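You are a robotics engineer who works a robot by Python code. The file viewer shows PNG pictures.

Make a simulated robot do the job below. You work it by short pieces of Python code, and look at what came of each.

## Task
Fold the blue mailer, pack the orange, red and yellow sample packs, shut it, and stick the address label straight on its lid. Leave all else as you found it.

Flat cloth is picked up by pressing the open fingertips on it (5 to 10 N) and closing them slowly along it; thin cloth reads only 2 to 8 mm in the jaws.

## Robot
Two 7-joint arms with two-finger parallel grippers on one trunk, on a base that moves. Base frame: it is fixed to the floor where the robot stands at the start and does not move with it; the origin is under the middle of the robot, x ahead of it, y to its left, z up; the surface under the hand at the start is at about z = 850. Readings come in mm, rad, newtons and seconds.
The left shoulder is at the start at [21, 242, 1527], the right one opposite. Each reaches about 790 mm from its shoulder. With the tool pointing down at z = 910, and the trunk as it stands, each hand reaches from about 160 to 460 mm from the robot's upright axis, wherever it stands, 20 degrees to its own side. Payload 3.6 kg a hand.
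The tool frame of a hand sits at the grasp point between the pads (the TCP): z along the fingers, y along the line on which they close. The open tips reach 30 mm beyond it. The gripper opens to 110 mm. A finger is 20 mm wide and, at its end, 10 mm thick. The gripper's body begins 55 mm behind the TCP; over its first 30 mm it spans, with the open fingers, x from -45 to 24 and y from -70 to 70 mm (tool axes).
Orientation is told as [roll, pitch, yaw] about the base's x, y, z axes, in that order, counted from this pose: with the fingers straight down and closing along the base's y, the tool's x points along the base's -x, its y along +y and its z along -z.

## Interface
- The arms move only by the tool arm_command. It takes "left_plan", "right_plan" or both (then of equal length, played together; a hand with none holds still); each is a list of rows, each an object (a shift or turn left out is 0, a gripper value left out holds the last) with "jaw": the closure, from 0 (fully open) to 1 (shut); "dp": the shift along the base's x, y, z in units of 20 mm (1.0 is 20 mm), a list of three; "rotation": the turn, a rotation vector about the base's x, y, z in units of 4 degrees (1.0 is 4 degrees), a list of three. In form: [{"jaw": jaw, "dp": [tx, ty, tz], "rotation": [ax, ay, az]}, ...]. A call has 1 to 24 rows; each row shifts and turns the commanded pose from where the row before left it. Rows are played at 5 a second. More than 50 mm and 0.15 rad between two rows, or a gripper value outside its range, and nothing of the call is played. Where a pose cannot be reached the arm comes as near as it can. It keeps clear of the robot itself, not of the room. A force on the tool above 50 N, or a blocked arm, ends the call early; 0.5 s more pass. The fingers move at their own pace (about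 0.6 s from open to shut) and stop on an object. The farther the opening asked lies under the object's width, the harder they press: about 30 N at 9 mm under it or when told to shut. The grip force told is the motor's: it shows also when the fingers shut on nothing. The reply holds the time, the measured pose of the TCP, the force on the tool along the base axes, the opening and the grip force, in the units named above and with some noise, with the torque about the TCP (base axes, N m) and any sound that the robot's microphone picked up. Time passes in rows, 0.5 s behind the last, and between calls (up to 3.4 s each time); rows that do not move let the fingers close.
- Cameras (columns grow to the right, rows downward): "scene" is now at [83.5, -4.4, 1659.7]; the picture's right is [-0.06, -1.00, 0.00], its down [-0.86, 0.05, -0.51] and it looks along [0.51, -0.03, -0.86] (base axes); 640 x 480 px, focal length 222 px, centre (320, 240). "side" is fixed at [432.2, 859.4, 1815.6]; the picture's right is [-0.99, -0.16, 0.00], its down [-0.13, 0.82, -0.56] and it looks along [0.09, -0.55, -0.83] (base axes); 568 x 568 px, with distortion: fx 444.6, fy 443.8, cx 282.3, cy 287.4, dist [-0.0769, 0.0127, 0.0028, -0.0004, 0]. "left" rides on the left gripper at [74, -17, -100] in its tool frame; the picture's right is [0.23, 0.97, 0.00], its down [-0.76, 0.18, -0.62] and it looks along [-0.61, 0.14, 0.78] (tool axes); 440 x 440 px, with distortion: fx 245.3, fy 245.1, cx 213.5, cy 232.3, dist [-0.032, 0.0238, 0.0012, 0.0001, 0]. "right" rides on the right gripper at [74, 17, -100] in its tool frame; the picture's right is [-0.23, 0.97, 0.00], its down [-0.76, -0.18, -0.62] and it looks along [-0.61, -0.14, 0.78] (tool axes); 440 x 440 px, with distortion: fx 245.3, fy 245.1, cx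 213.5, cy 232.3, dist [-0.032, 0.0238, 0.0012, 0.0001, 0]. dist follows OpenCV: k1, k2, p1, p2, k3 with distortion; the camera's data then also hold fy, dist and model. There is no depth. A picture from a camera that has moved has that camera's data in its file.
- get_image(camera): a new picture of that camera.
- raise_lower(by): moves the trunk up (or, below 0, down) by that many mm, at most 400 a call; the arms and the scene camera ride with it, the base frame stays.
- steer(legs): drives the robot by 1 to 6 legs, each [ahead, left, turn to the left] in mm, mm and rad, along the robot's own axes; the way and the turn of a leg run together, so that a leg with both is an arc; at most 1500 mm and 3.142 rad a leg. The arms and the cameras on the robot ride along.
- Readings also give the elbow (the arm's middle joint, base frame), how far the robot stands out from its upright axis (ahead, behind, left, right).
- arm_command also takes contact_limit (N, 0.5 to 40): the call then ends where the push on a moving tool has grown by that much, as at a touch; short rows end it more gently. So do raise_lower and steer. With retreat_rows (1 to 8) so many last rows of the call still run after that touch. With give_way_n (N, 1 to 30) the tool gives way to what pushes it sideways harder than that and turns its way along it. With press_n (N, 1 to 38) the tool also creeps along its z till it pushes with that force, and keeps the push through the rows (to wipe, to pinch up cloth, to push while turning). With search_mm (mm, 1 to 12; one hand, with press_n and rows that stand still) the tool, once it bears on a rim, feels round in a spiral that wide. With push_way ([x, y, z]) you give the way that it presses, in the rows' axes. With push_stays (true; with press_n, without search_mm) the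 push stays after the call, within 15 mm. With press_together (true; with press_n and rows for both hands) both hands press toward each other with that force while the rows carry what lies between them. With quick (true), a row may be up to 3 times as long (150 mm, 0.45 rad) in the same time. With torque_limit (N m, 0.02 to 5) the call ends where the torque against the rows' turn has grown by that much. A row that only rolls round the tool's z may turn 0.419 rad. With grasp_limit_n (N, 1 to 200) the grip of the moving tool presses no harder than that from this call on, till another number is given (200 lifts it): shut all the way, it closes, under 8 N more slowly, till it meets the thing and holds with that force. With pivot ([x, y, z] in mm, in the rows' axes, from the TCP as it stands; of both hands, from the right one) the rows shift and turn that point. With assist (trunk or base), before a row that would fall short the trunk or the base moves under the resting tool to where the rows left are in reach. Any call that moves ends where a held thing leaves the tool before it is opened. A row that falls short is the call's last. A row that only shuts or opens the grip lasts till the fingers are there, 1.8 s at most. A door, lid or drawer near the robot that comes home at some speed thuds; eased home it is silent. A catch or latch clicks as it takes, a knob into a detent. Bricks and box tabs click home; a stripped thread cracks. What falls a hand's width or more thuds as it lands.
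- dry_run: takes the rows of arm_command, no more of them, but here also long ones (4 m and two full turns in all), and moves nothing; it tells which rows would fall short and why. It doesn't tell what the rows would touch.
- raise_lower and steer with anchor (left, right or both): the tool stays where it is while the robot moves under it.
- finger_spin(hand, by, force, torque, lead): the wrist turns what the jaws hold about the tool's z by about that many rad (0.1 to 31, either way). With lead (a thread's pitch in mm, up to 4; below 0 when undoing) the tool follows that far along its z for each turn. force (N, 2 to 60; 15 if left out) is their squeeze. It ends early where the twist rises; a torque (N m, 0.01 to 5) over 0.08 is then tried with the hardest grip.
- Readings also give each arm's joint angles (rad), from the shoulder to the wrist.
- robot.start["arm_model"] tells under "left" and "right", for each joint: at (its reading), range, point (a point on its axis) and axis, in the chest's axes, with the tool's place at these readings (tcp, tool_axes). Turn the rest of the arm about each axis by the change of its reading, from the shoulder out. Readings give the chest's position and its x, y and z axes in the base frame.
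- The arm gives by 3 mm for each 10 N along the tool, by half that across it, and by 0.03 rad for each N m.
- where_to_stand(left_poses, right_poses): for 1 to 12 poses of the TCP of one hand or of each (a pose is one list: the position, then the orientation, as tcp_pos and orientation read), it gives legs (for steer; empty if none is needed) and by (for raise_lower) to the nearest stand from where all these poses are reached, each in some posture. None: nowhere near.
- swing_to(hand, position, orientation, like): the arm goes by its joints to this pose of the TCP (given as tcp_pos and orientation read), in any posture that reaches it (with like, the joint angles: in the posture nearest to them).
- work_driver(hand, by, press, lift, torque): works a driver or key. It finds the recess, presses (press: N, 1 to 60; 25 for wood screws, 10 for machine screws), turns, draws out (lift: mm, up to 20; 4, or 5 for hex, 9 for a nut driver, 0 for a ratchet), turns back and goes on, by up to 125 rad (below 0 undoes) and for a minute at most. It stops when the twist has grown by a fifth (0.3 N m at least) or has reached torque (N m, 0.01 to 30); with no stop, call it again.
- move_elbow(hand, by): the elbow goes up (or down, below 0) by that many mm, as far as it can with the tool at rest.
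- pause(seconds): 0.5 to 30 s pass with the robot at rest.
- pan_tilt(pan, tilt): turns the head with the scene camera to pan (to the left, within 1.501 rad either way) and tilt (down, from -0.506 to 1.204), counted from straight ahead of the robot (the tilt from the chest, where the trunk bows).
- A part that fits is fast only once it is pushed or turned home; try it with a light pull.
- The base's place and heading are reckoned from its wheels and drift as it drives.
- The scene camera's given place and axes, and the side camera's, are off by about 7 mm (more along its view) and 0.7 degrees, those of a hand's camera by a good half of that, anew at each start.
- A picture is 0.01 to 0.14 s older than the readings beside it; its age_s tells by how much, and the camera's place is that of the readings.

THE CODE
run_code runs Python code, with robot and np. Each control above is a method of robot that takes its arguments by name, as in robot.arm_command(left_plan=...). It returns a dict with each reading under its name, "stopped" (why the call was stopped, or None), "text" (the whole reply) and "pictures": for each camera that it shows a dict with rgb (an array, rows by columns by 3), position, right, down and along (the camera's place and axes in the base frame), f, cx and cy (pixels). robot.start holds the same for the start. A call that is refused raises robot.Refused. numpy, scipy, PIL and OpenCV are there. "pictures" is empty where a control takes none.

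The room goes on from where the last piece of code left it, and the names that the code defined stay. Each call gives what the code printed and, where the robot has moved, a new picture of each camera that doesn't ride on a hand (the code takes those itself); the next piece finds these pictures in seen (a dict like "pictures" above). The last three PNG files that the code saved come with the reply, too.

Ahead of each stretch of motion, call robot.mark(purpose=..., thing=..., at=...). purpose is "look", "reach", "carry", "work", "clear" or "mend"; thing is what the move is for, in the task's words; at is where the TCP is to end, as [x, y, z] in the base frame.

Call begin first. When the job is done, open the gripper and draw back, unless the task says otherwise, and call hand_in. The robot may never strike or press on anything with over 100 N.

Request:
begin()

```text
The code runs in /workdir/runs/start0.
clock: 0.0
left_tcp_pos: [403.7, 83.0, 1108.0]
left_orientation: [-0.001, 0.002, 0.0]
left_contact_force: [-0.1, 0.3, -0.7]
left_moment: [-0.02, -0.03, -0.02]
left_opening: 109.8
left_finger_force: 0.0
left_joint angles: [0.312, -0.127, -0.374, 1.536, 0.897, -2.382, 1.292]
left_elbow: [138.4, 191.2, 1243.7]
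right_tcp_pos: [463.7, -261.9, 1163.8]
right_orientation: [0.0, 0.0, -0.001]
right_contact_force: [-0.1, -0.4, 0.3]
right_moment: [0.0, 0.03, -0.03]
right_opening: 110.0
right_finger_force: 0.0
right_joint angles: [0.513, -0.199, 0.293, 1.524, 1.772, 2.562, 1.808]
right_elbow: [196.9, -187.5, 1272.1]
trunk travel left (down, up): [-640.0, 123.0]
robot x, y, heading: [-1.5, 1.9, -0.001]
stands out: [516.0, 270.0, 301.0, 331.0]
chest position: [2.3, 0.6, 1526.3]
chest axes: [[1.0, 0.0, -0.0039], [0.0, 1.0, 0.0], [0.0039, 0.0, 1.0]]
head pan, tilt: [-0.059, 1.038]
at 0 s; pictures: scene, side
```

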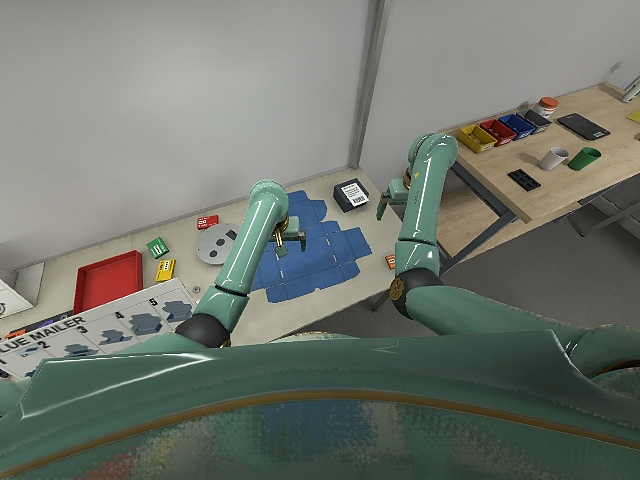

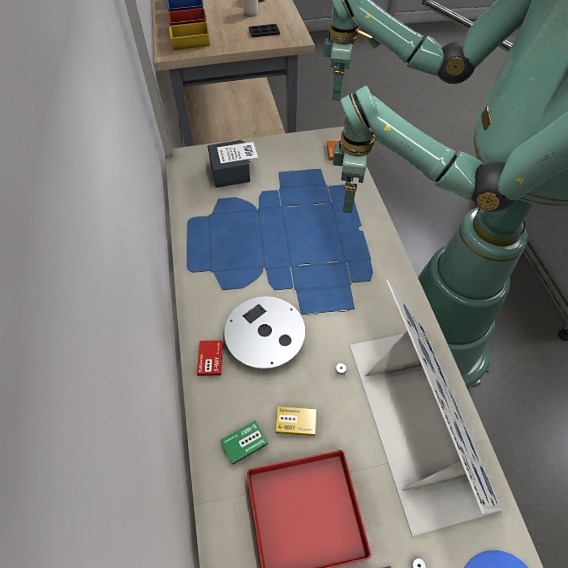

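```python
import numpy as np, cv2
from PIL import Image
print(robot.start.keys())
P={}
for c in ['scene','side','left','right']:
    r=robot.get_image(camera=c)
    P[c]=r['pictures'][c]
    print(c,{k:v for k,v in P[c].items() if k!='rgb'})
def up(img,box=None,s=3,name='a.png'):
    if box: img=img[box[1]:box[3],box[0]:box[2]]
    im=cv2.resize(img,None,fx=s,fy=s,interpolation=cv2.INTER_CUBIC)
    Image.fromarray(im).save(name)
up(P['left']['rgb'],s=2,name='l.png')
up(P['right']['rgb'],s=2,name='r.png')
up(P['scene']['rgb'],(0,150,420,400),3,'s.png')
print(robot.start['arm_model'])
```

```text
dict_keys(['stopped', 'text', 'clock', 'left_tcp_pos', 'left_orientation', 'left_contact_force', 'left_moment', 'left_opening', 'left_finger_force', 'left_joint angles', 'left_elbow', 'right_tcp_pos', 'right_orientation', 'right_contact_force', 'right_moment', 'right_opening', 'right_finger_force', 'right_joint angles', 'right_elbow', 'trunk travel left (down, up)', 'robot x, y, heading', 'stands out', 'chest position', 'chest axes', 'head pan, tilt', 'pictures', 'arm_model'])
scene {'position': array([  83.5,   -4.4, 1659.7]), 'right': array([-0.0601, -0.9982,  0.    ]), 'down': array([-0.8599,  0.0518, -0.5079]), 'along': array([ 0.507 , -0.0305, -0.8614]), 'f': 222.4, 'cx': 320.0, 'cy': 240.0, 'age_s': 0.031}
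side {'position': array([ 432.2,  859.4, 1815.6]), 'right': array([-0.9873, -0.159 ,  0.    ]), 'down': array([-0.1321,  0.8205, -0.5562]), 'along': array([ 0.0884, -0.5491, -0.8311]), 'f': 444.6, 'cx': 282.3, 'cy': 287.4, 'fy': 443.8, 'dist': array([-0.0769,  0.0127,  0.0028, -0.0004,  0.    ]), 'model': 'radial', 'age_s': 0.058}
left {'position': array([ 328.9,   64.4, 1207.9]), 'right': array([-2.277e-01,  9.737e-01,  6.000e-04]), 'down': array([0.7621, 0.1778, 0.6225]), 'along': array([ 0.606 ,  0.1422, -0.7826]), 'f': 245.3, 'cx': 213.5, 'cy': 232.3, 'fy': 245.1, 'dist': array([-0.032 ,  0.0238,  0.0012,  0.0001,  0.    ]), 'model': 'radial', 'age_s': 0.049}
right {'position': array([ 390.4, -244.6, 1264.8]), 'right': array([2.266e-01, 9.740e-01, 7.000e-04]), 'down': array([ 0.7622, -0.1778,  0.6224]), 'along': array([ 0.6063, -0.1405, -0.7827]), 'f': 245.3, 'cx': 213.5, 'cy': 232.3, 'fy': 245.1, 'dist': array([-0.032 ,  0.0238,  0.0012,  0.0001,  0.    ]), 'model': 'radial', 'age_s': 0.045}
{'left': {'at': [0.31189, -0.12706, -0.37385, 1.53572, 0.89623, -2.38272, 1.29119], 'range': [[-1.15192, 2.96706], [-0.40143, 2.56563], [-2.56563, 2.56563], [0.03491, 2.51327], [-2.86234, 2.86234], [-2.86234, 2.86234], [-3.00197, 3.00197]], 'point': [[19.4, 173.7, 0.2], [19.4, 241.8, 0.2], [48.0, 229.9, -88.1], [140.0, 191.7, -284.6], [229.2, 154.6, -285.1], [401.9, 82.8, -227.0], [402.1, 82.8, -282.0]], 'axis': [[0.0, -1.0, 0.0], [0.9516, 0.0, 0.3073], [-0.3048, 0.1267, 0.944], [-0.3838, -0.9234, 0.0], [-0.8818, 0.3665, -0.2968], [-0.834, -0.239, 0.4974], [-0.0033, -0.0002, 1.0]], 'slides': [False, False, False, False, False, False, False], 'tcp': [402.5, 82.8, -417.0], 'tool_axes': [[-1.0, 0.0, -0.0033], [0.0, 1.0, 0.0002], [0.0033, 0.0002, -1.0]]}, 'right': {'at': [0.51382, -0.19897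, 0.29374, 1.52437, 1.77151, 2.56197, 1.80764], 'range': [[-1.15192, 2.96706], [-0.40143, 2.56563], [-2.56563, 2.56563], [0.03491, 2.51327], [-2.86234, 2.86234], [-2.86234, 2.86234], [-3.00197, 3.00197]], 'point': [[19.4, -173.6, 0.3], [19.4, -241.6, 0.3], [64.6, -223.1, -79.6], [195.0, -188.2, -253.8], [289.2, -207.4, -244.1], [462.2, -261.1, -169.5], [462.4, -261.1, -224.5]], 'axis': [[0.0, -1.0, 0.0], [-0.8707, 0.0, -0.4918], [0.4821, 0.1977, -0.8535], [-0.159, -0.9383, -0.3071], [0.883, -0.2743, 0.3808], [0.8438, 0.2035, -0.4966], [0.0042, 0.0003, -1.0]], 'slides': [False, False, False, False, False, False, False], 'tcp': [463.0, -261.0, -359.5], 'tool_axes': [[-1.0, -0.0001, -0.0042], [-0.0001, 1.0, 0.0003], [0.0042, 0.0003, -1.0]]}}
at 0 s; pictures: l.png, r.png, s.png
```

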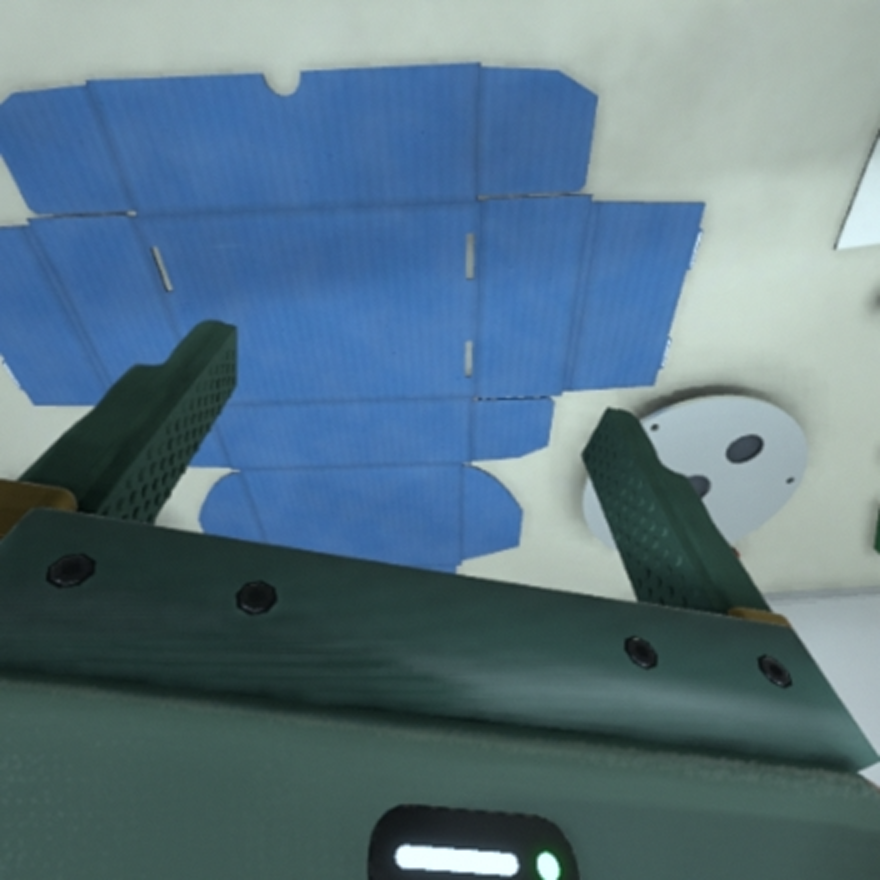

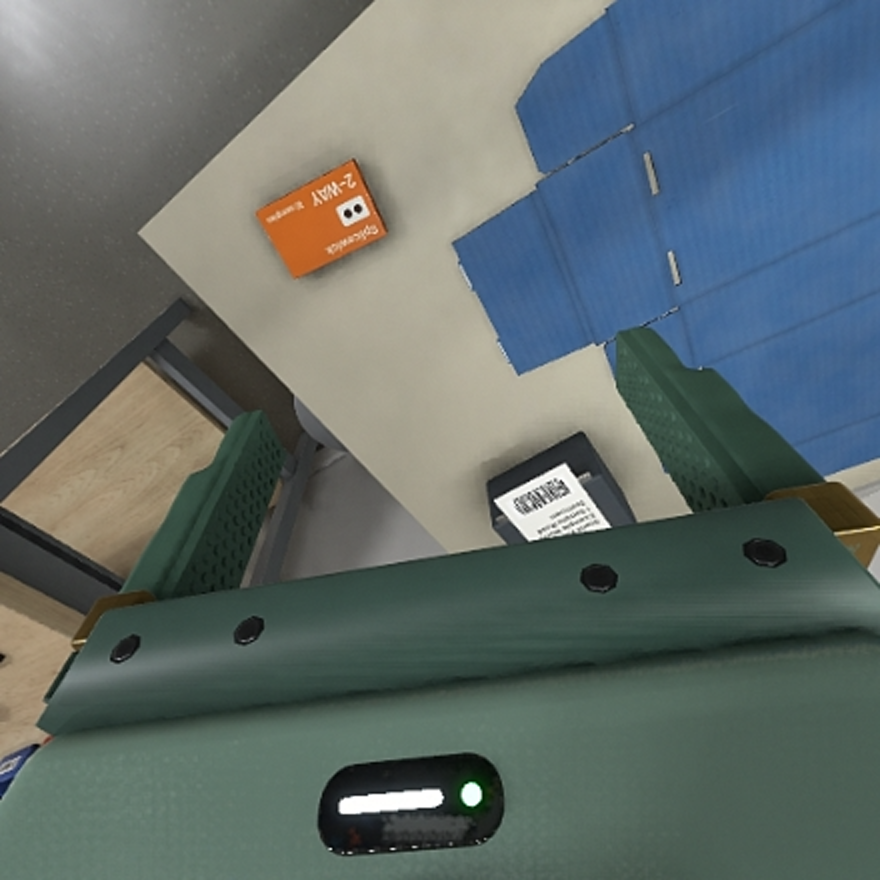

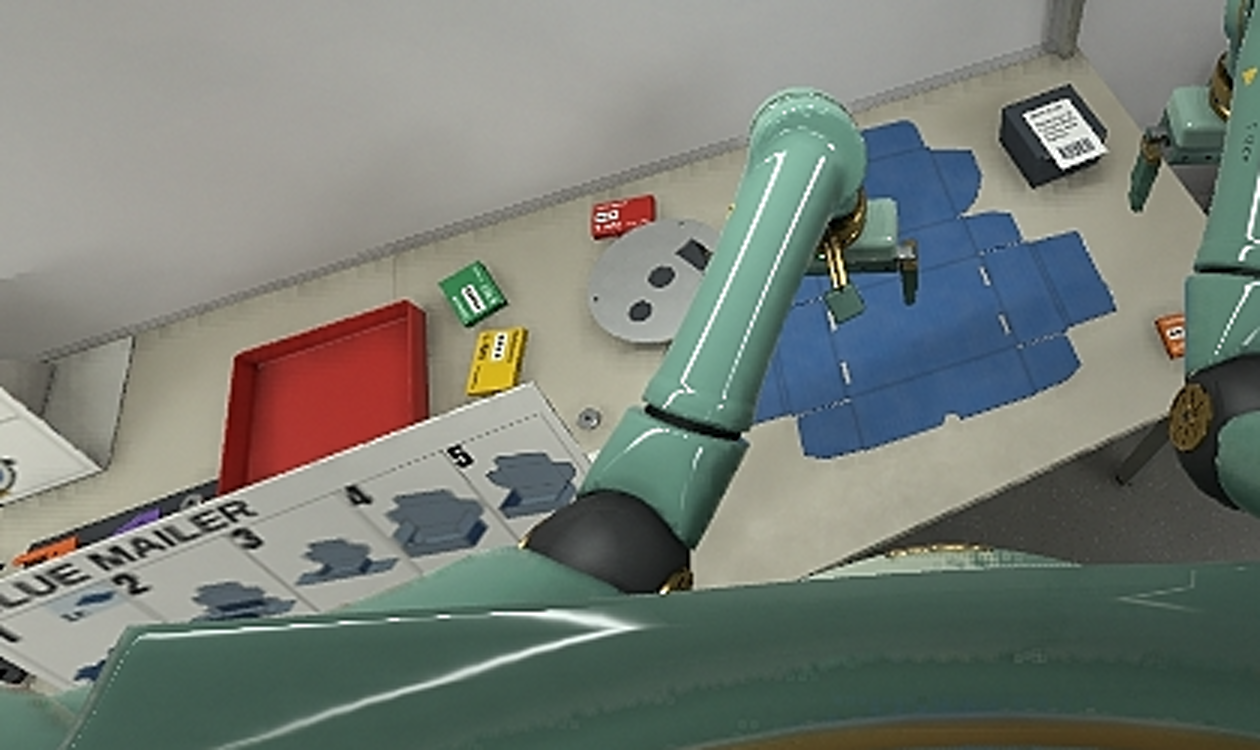

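```python
def proj(cam,X):
    X=np.asarray(X,float)
    d=X-cam['position']
    x=d@cam['right'];y=d@cam['down'];z=d@cam['along']
    x=x/z;y=y/z
    if 'dist' in cam:
        k1,k2,p1,p2,k3=cam['dist']
        r2=x*x+y*y
        rad=1+k1*r2+k2*r2**2+k3*r2**3
        xd=x*rad+2*p1*x*y+p2*(r2+2*x*x)
        yd=y*rad+p1*(r2+2*y*y)+2*p2*x*y
        x,y=xd,yd
    return np.stack([cam['f']*x+cam['cx'],cam.get('fy',cam['f'])*y+cam['cy']],-1)
def ray(cam,u,v):
    K=np.array([[cam['f'],0,cam['cx']],[0,cam.get('fy',cam['f']),cam['cy']],[0,0,1]])
    D=np.array(cam.get('dist',np.zeros(5)),float)
    p=cv2.undistortPoints(np.array([[[u,v]]],float),K,D)[0,0]
    d=p[0]*cam['right']+p[1]*cam['down']+cam['along']
    return d/np.linalg.norm(d)
def back(cam,u,v,z=850):
    d=ray(cam,u,v); t=(z-cam['position'][2])/d[2]
    return cam['position']+t*d
def tri(*obs):
    A=np.zeros((3,3));b=np.zeros(3)
    for cam,u,v in obs:
        d=ray(cam,u,v);M=np.eye(3)-np.outer(d,d);A+=M;b+=M@cam['position']
    X=np.linalg.solve(A,b)
    return X,[np.round(proj(c,X)-[u,v],1) for c,u,v in obs]
def ortho(cam,xr,yr,z=850,s=2,name=None,grid=50):
    xs=np.arange(xr[1],xr[0],-1/s); ys=np.arange(yr[1],yr[0],-1/s)
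    Y,X=np.meshgrid(ys,xs)
    W=np.stack([X,Y,np.full_like(X,z)],-1)
    uv=proj(cam,W).astype(np.float32)
    im=cv2.remap(cam['rgb'],uv[...,0],uv[...,1],cv2.INTER_CUBIC)
    im=np.ascontiguousarray(im)
    if grid:
        ov=im.copy()
        for x in range(int(np.ceil(xr[0]/grid)*grid),int(xr[1]),grid):
            r=int((xr[1]-x)*s);cv2.line(ov,(0,r),(im.shape[1],r),(255,255,0),1);cv2.putText(im,str(x),(2,r-2),0,0.4,(255,0,0),1);cv2.putText(ov,str(x),(2,r-2),0,0.4,(255,0,0),1)
        for y in range(int(np.ceil(yr[0]/grid)*grid),int(yr[1]),grid):
            c=int((yr[1]-y)*s);cv2.line(ov,(c,0),(c,im.shape[0]),(255,255,0),1);cv2.putText(im,str(y),(c+2,12),0,0.4,(255,0,0),1);cv2.putText(ov,str(y),(c+2,12),0,0.4,(255,0,0),1)
        im=cv2.addWeighted(im,0.75,ov,0.25,0)
    if name: Image.fromarray(im).save(name)
    return im
ortho(P['side'],(150,800),(-400,800),s=1.2,name='o1.png')
ortho(P['left'],(250,750),(-250,400),s=2,name='o2.png')
up(P['side']['rgb'],(150,100,450,450),3.5,'sd.png')
```

```text
at 0 s; pictures: o1.png, o2.png, sd.png
```

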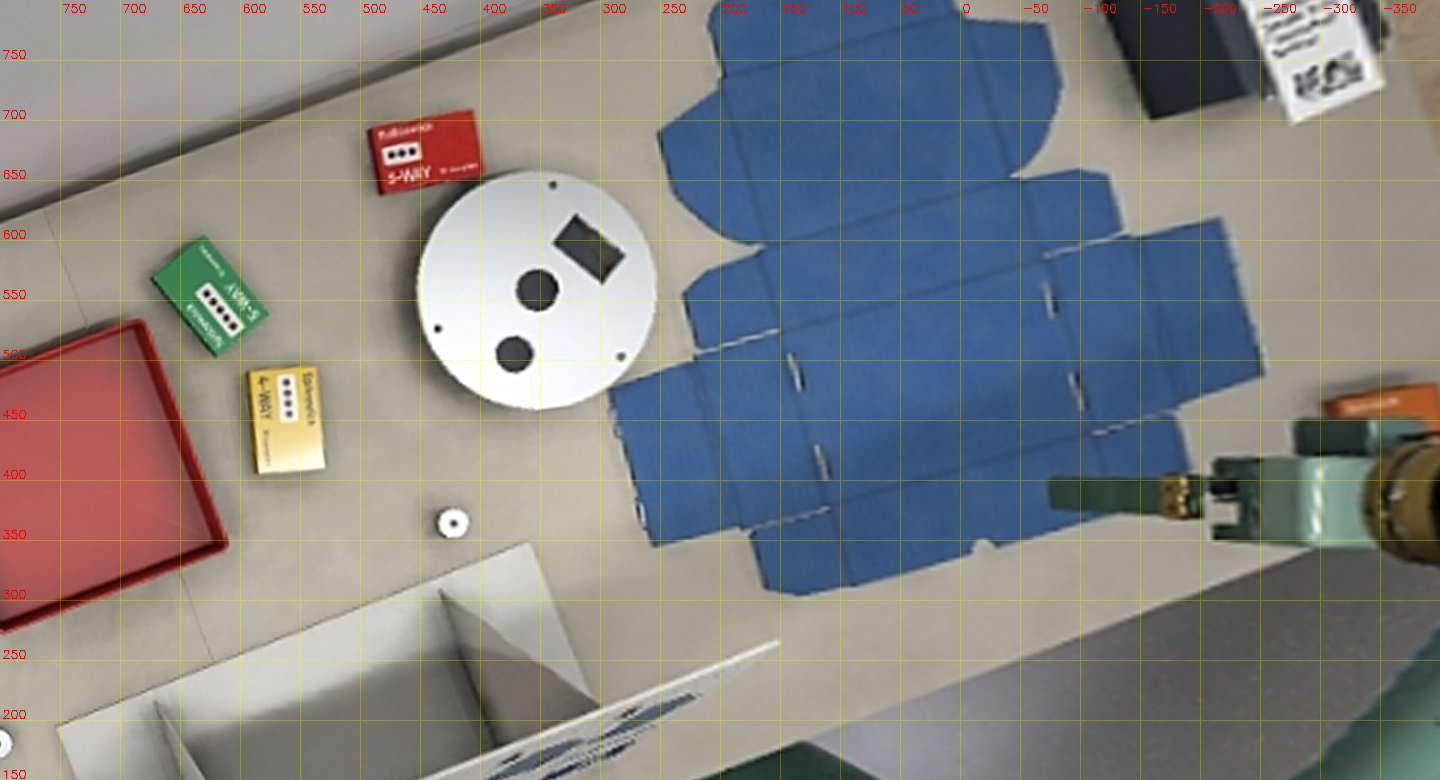

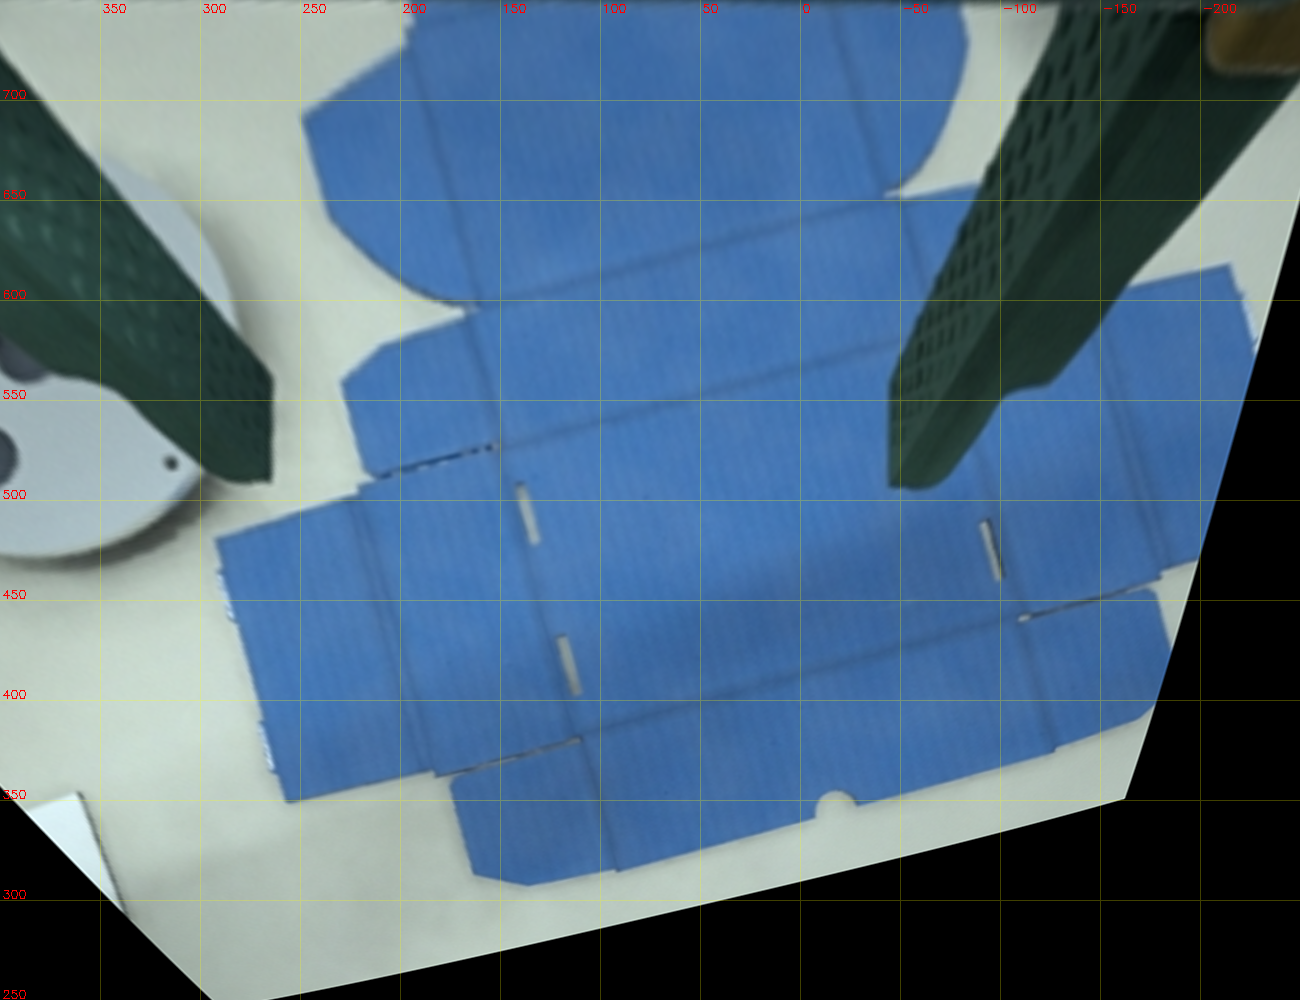

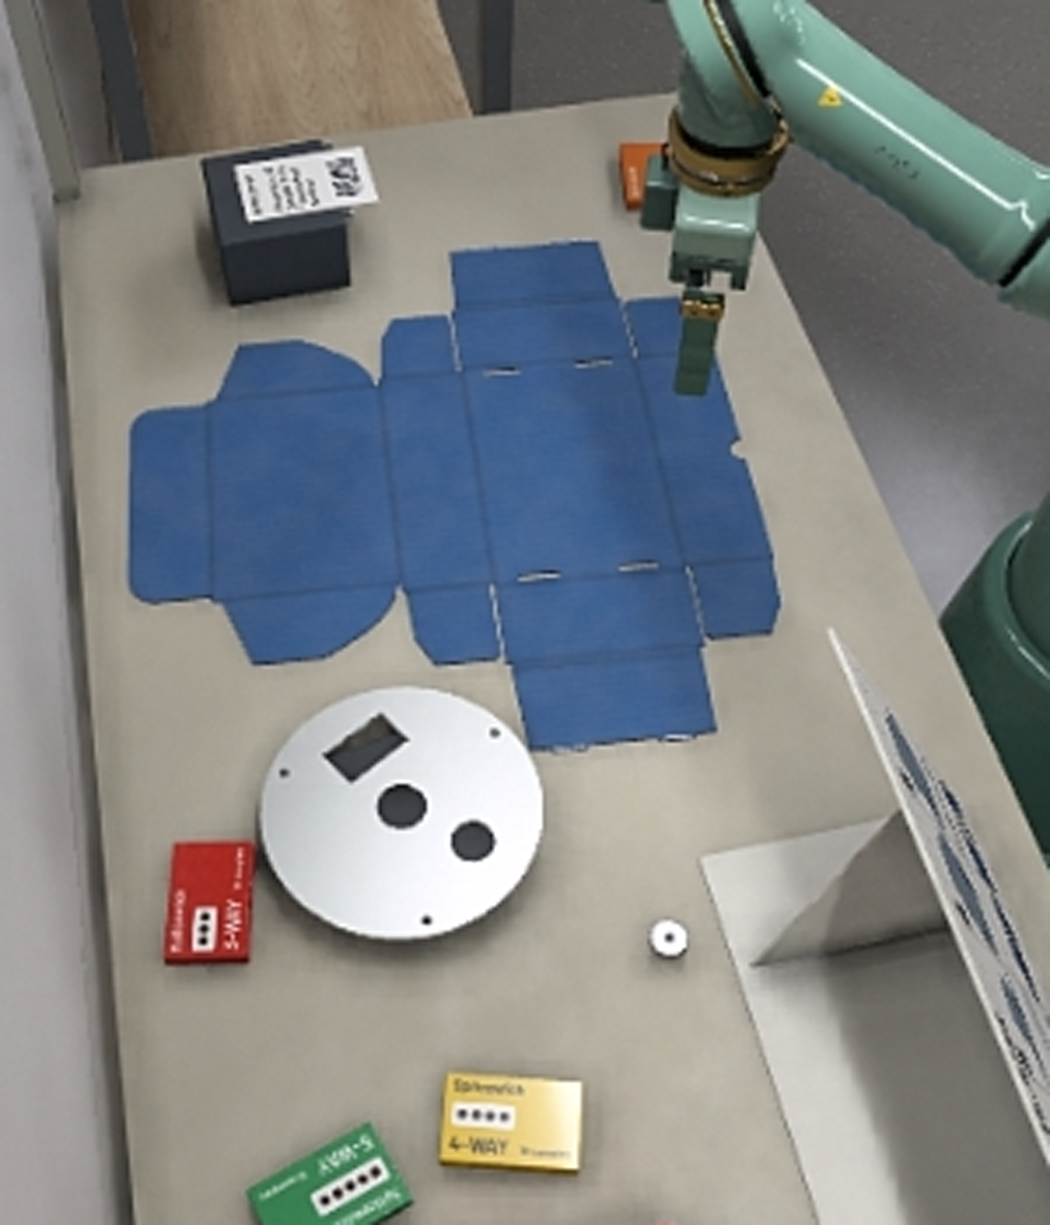

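```python
def grab(c,n=6):
    ims=[];
    for i in range(n):
        p=robot.get_image(camera=c)['pictures'][c]; ims.append(p['rgb'].astype(np.float32))
    p=dict(p); p['rgb']=np.clip(np.mean(ims,0)+0.5,0,255).astype(np.uint8); return p
P0={c:grab(c,8) for c in ['scene','side','left','right']}
up(P0['scene']['rgb'],(0,265,210,400),6,'a.png')
up(P0['side']['rgb'],(340,260,540,568),4,'b.png')
up(P0['left']['rgb'],(200,20,380,300),4.5,'c.png')
print(tri((P0['scene'],178,277.5),(P0['side'],387.5,279.5)))
```

```text
(array([ 311.11295802,  347.84152825, 1118.39827363]), [array([-0.3,  0.5]), array([-0.6, -0.3])])
at 0 s; pictures: a.png, b.png, c.png
```

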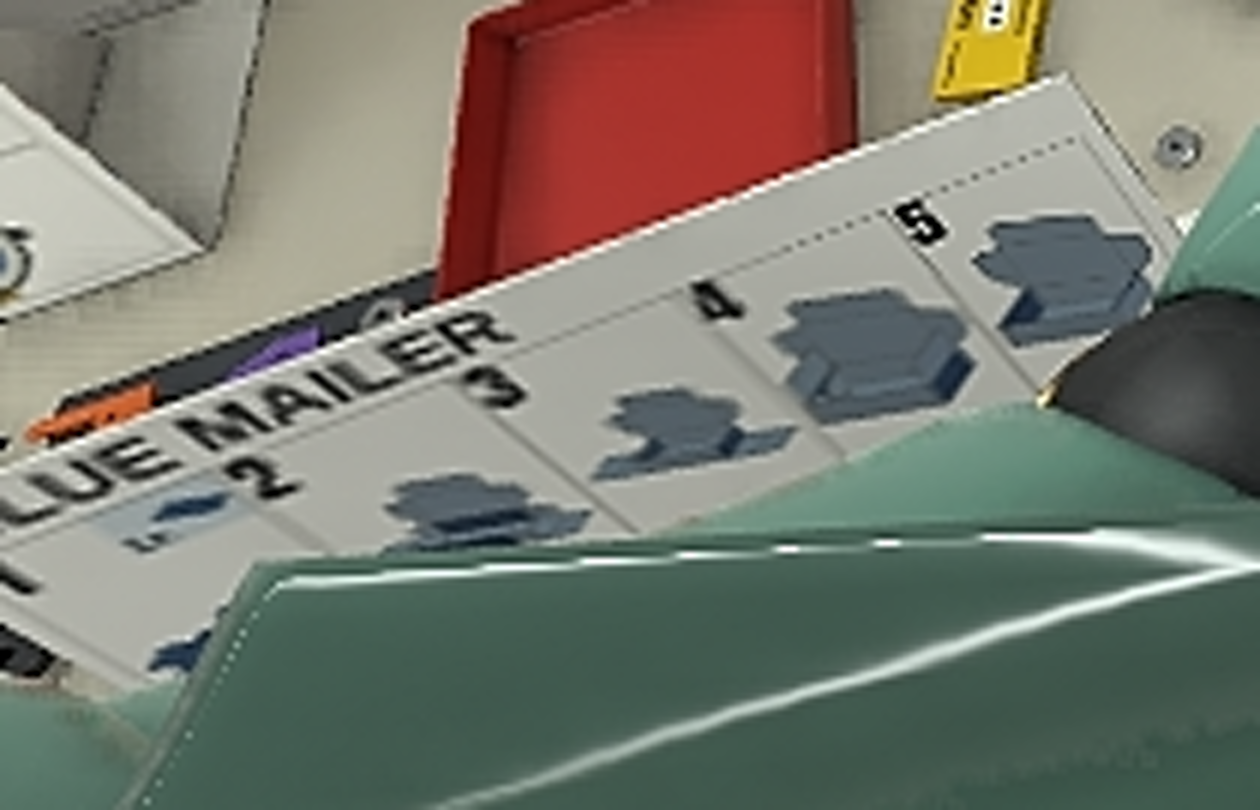

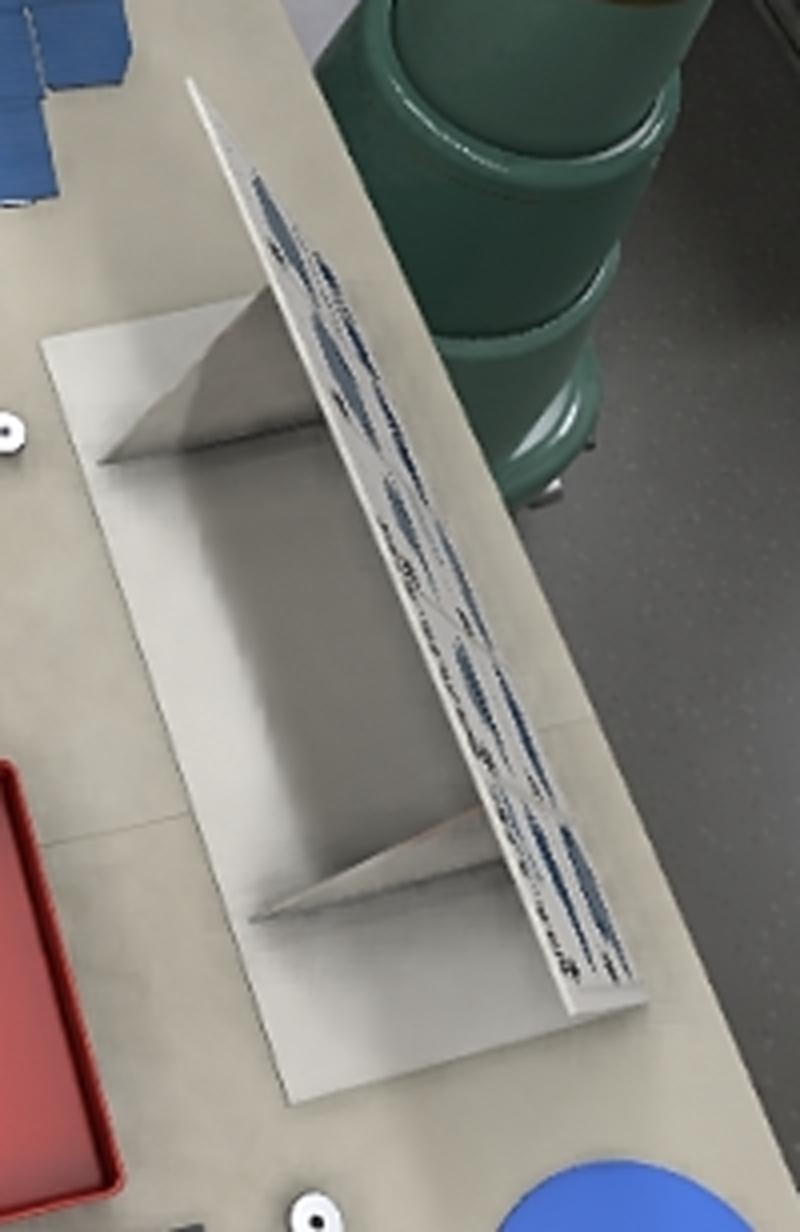

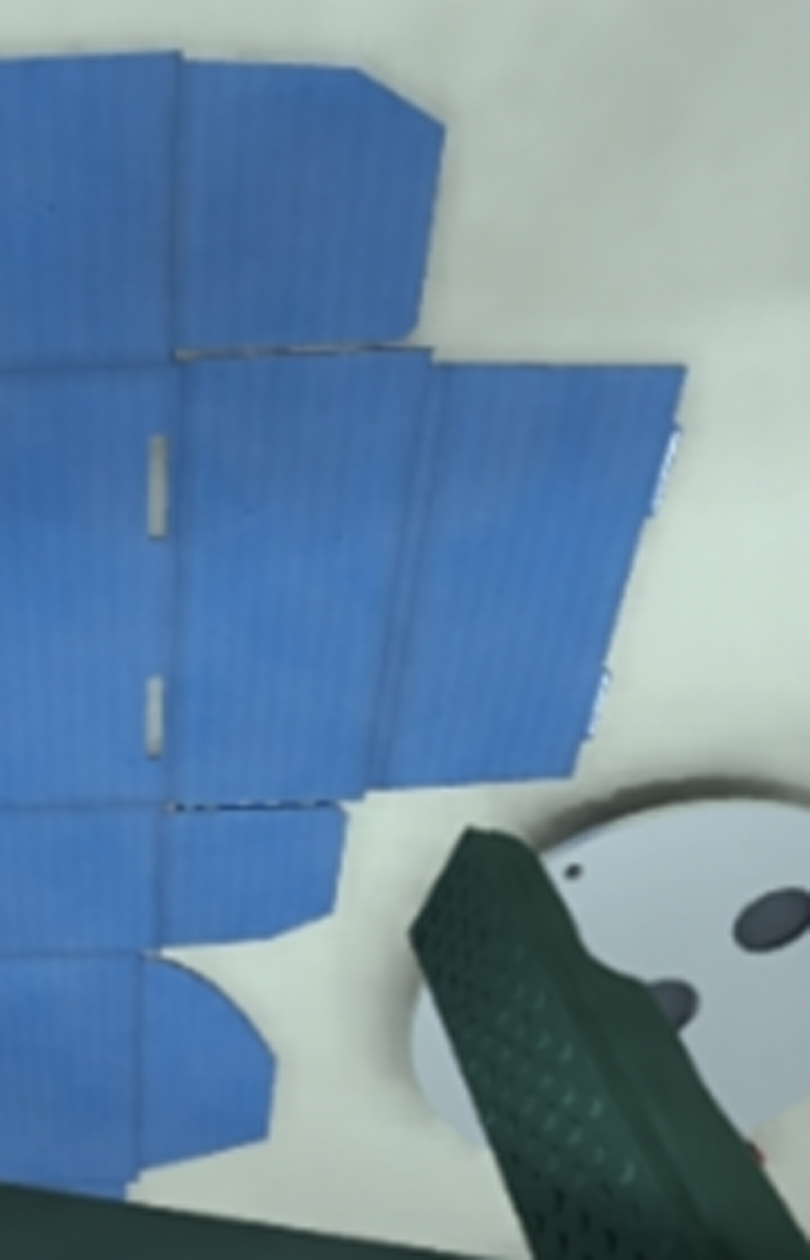

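```python
from scipy.spatial.transform import Rotation as Rot
class Fr:
    def __init__(s,x,y,deg,z=850.):
        s.o=np.array([x,y,z],float); s.deg=deg; s.R=Rot.from_euler('z',deg,degrees=True).as_matrix()
    def w(s,p): return np.asarray(p,float)@s.R.T+s.o
    def l(s,p): return (np.asarray(p,float)-s.o)@s.R
B=Fr(483,20,15.3)
def orthoF(cam,F,ar,br,z=0,s=2,name=None,grid=50):
    xs=np.arange(ar[1],ar[0],-1/s); ys=np.arange(br[1],br[0],-1/s)
    Y,X=np.meshgrid(ys,xs)
    W=F.w(np.stack([X,Y,np.full_like(X,z)],-1))
    uv=proj(cam,W).astype(np.float32)
    im=np.ascontiguousarray(cv2.remap(cam['rgb'],uv[...,0],uv[...,1],cv2.INTER_CUBIC))
    if grid:
        ov=im.copy()
        for x in range(int(np.ceil(ar[0]/grid)*grid),int(ar[1]),grid):
            r=int(round((ar[1]-x)*s));cv2.line(ov,(0,r),(im.shape[1],r),(255,255,0),1)
            for t in (im,ov): cv2.putText(t,str(x),(2,r-2),0,0.4,(255,0,0),1)
        for y in range(int(np.ceil(br[0]/grid)*grid),int(br[1]),grid):
            c=int(round((br[1]-y)*s));cv2.line(ov,(c,0),(c,im.shape[0]),(255,255,0),1)
            for t in (im,ov): cv2.putText(t,str(y),(c+2,12),0,0.4,(255,0,0),1)
        im=cv2.addWeighted(im,0.8,ov,0.2,0)
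    if name: Image.fromarray(im).save(name)
    return im
orthoF(P0['side'],B,(-330,450),(-520,650),s=1.2,name='a.png')
orthoF(P0['left'],B,(-200,260),(-300,340),s=2.2,name='b.png')
orthoF(P0['right'],B,(-280,300),(-520,60),s=2,name='c.png')
print('board corner',B.l([311,348,1118]),'robot',B.l([0,0,850]))
```

```text
board corner [-79.35351559 361.76099785 268.        ] robot [-471.15869411  108.15953476    0.        ]
at 0 s; pictures: a.png, b.png, c.png
```

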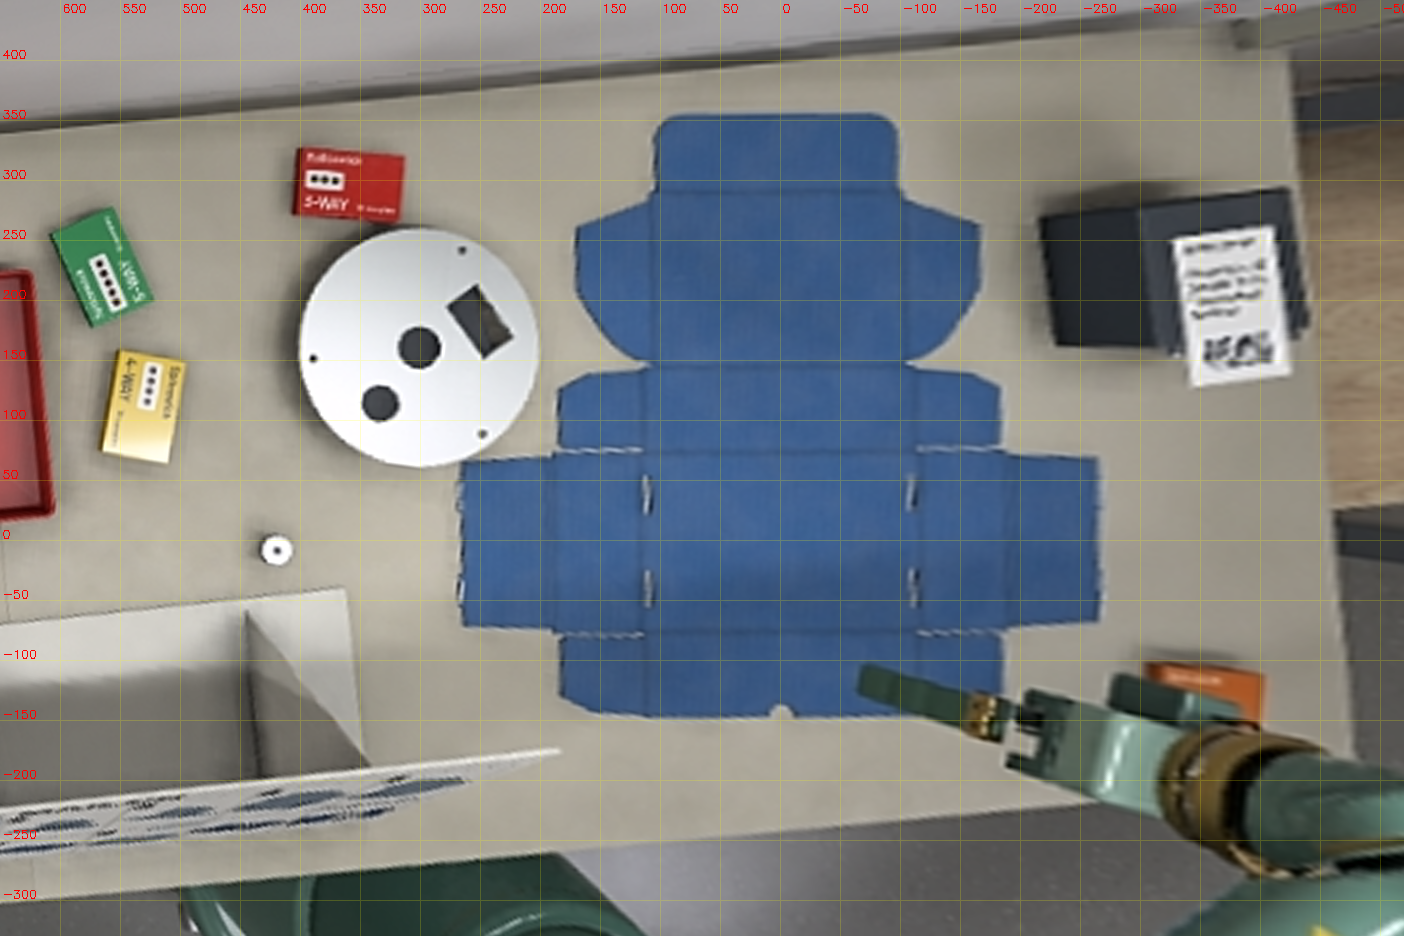

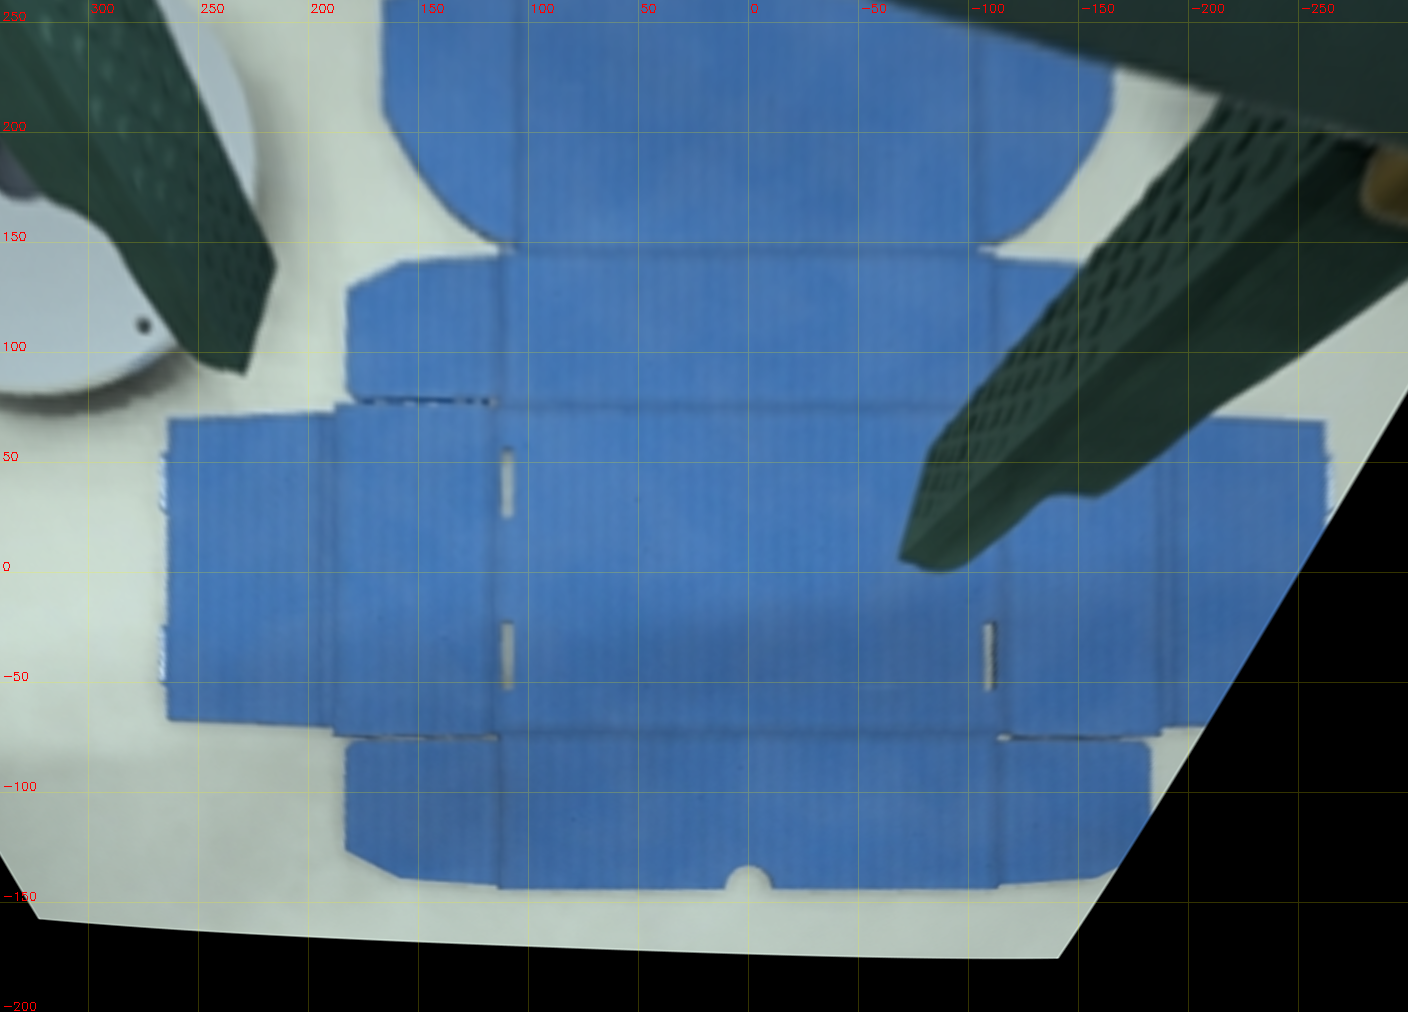

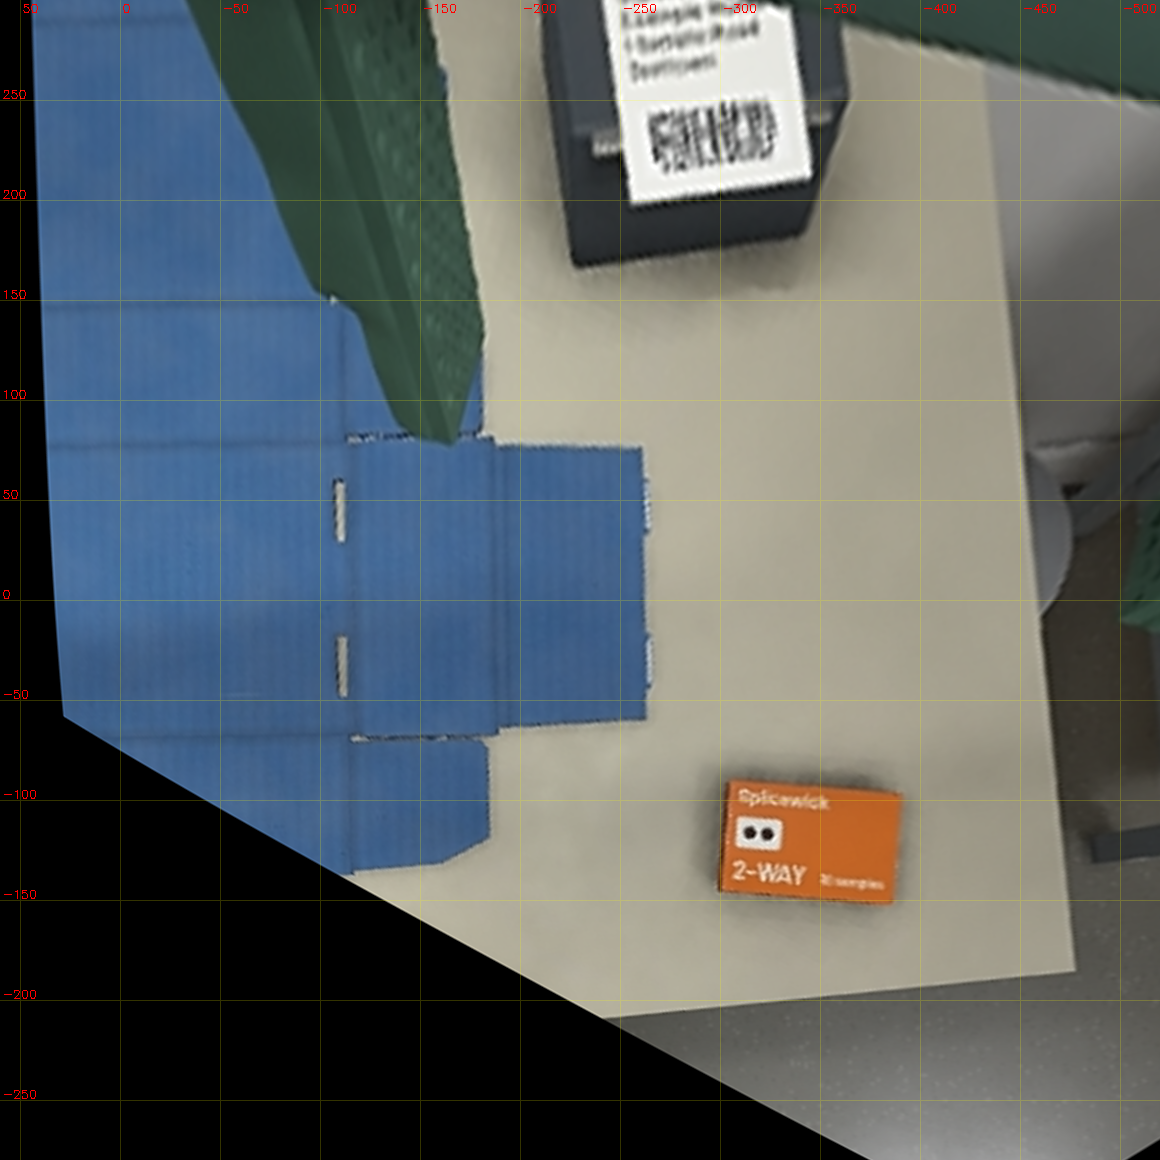

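```python
R0=np.diag([-1.,1,-1])
def Rof(o): return Rot.from_euler('xyz',o).as_matrix()@R0
def oof(R): return Rot.from_matrix(R@R0.T).as_euler('xyz')
def rv(ax,deg): 
    ax=np.asarray(ax,float); return Rot.from_rotvec(ax/np.linalg.norm(ax)*np.radians(deg)).as_matrix()
AM=robot.start['arm_model']
def fk(h,q):
    m=AM[h]; R=np.eye(3); t=np.zeros(3); pts=[];axs=[]
    for i in range(7):
        p=np.array(m['point'][i]); a=np.array(m['axis'][i]); a=a/np.linalg.norm(a)
        pts.append(R@p+t); axs.append(R@a)
        Ri=Rot.from_rotvec(a*(q[i]-m['at'][i])).as_matrix()
        t=R@(p-Ri@p)+t; R=R@Ri
    return R@np.array(m['tcp'])+t, R@np.array(m['tool_axes']).T, np.array(pts),np.array(axs)
def ik(h,p,R,q0,it=80):
    m=AM[h]; lo,hi=np.array(m['range']).T; q=np.array(q0,float)
    for k in range(it):
        x,Rc,pts,axs=fk(h,q)
        e=np.r_[(p-x)/200,Rot.from_matrix(R@Rc.T).as_rotvec()]
        if np.linalg.norm(e)<1e-3: break
        J=np.vstack([np.cross(axs,x-pts).T/200,axs.T])
        free=np.ones(7)
        for _ in range(3):
            Jf=J*free
            dq=Jf.T@np.linalg.solve(Jf@Jf.T+0.002*np.eye(6),e)
            bad=((q>=hi-0.03)&(dq>0))|((q<=lo+0.03)&(dq<0))
            if not bad.any(): break
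            free[bad]=0
        dq*=min(1,0.3/np.abs(dq).max())
        q=np.clip(q+dq,lo+0.03,hi-0.03)
    return q,np.linalg.norm(e),pts
# finger outline check
im=cv2.resize(P0['left']['rgb'],None,fx=5,fy=5,interpolation=cv2.INTER_CUBIC)
s0=robot.start; Rl=Rof(s0['left_orientation']); pl=np.array(s0['left_tcp_pos'])
for sy in (-1,1):
    for z in (30,0,-30):
        pts=np.array([[10,55*sy,z],[-10,55*sy,z],[-10,65*sy,z],[10,65*sy,z]])
        uv=(proj(P0['left'],pts@Rl.T+pl)+0.5)*5-0.5
        cv2.polylines(im,[uv.astype(np.int32)],True,(255,0,0),1)
Image.fromarray(np.hstack([im[700:1600,0:700],im[700:1600,1350:2050]])).save('a.png')
up(P0['scene']['rgb'],(255,150,420,280),7,'b.png')
up(P0['side']['rgb'],(310,0,420,225),5,'c.png')
r=robot.dry_run(left_plan=[{'dp':[0,0,-5]}]); print(r['text'])
```

```text
every row is in reach
at 0 s; pictures: scene, side, a.png, b.png, c.png
```

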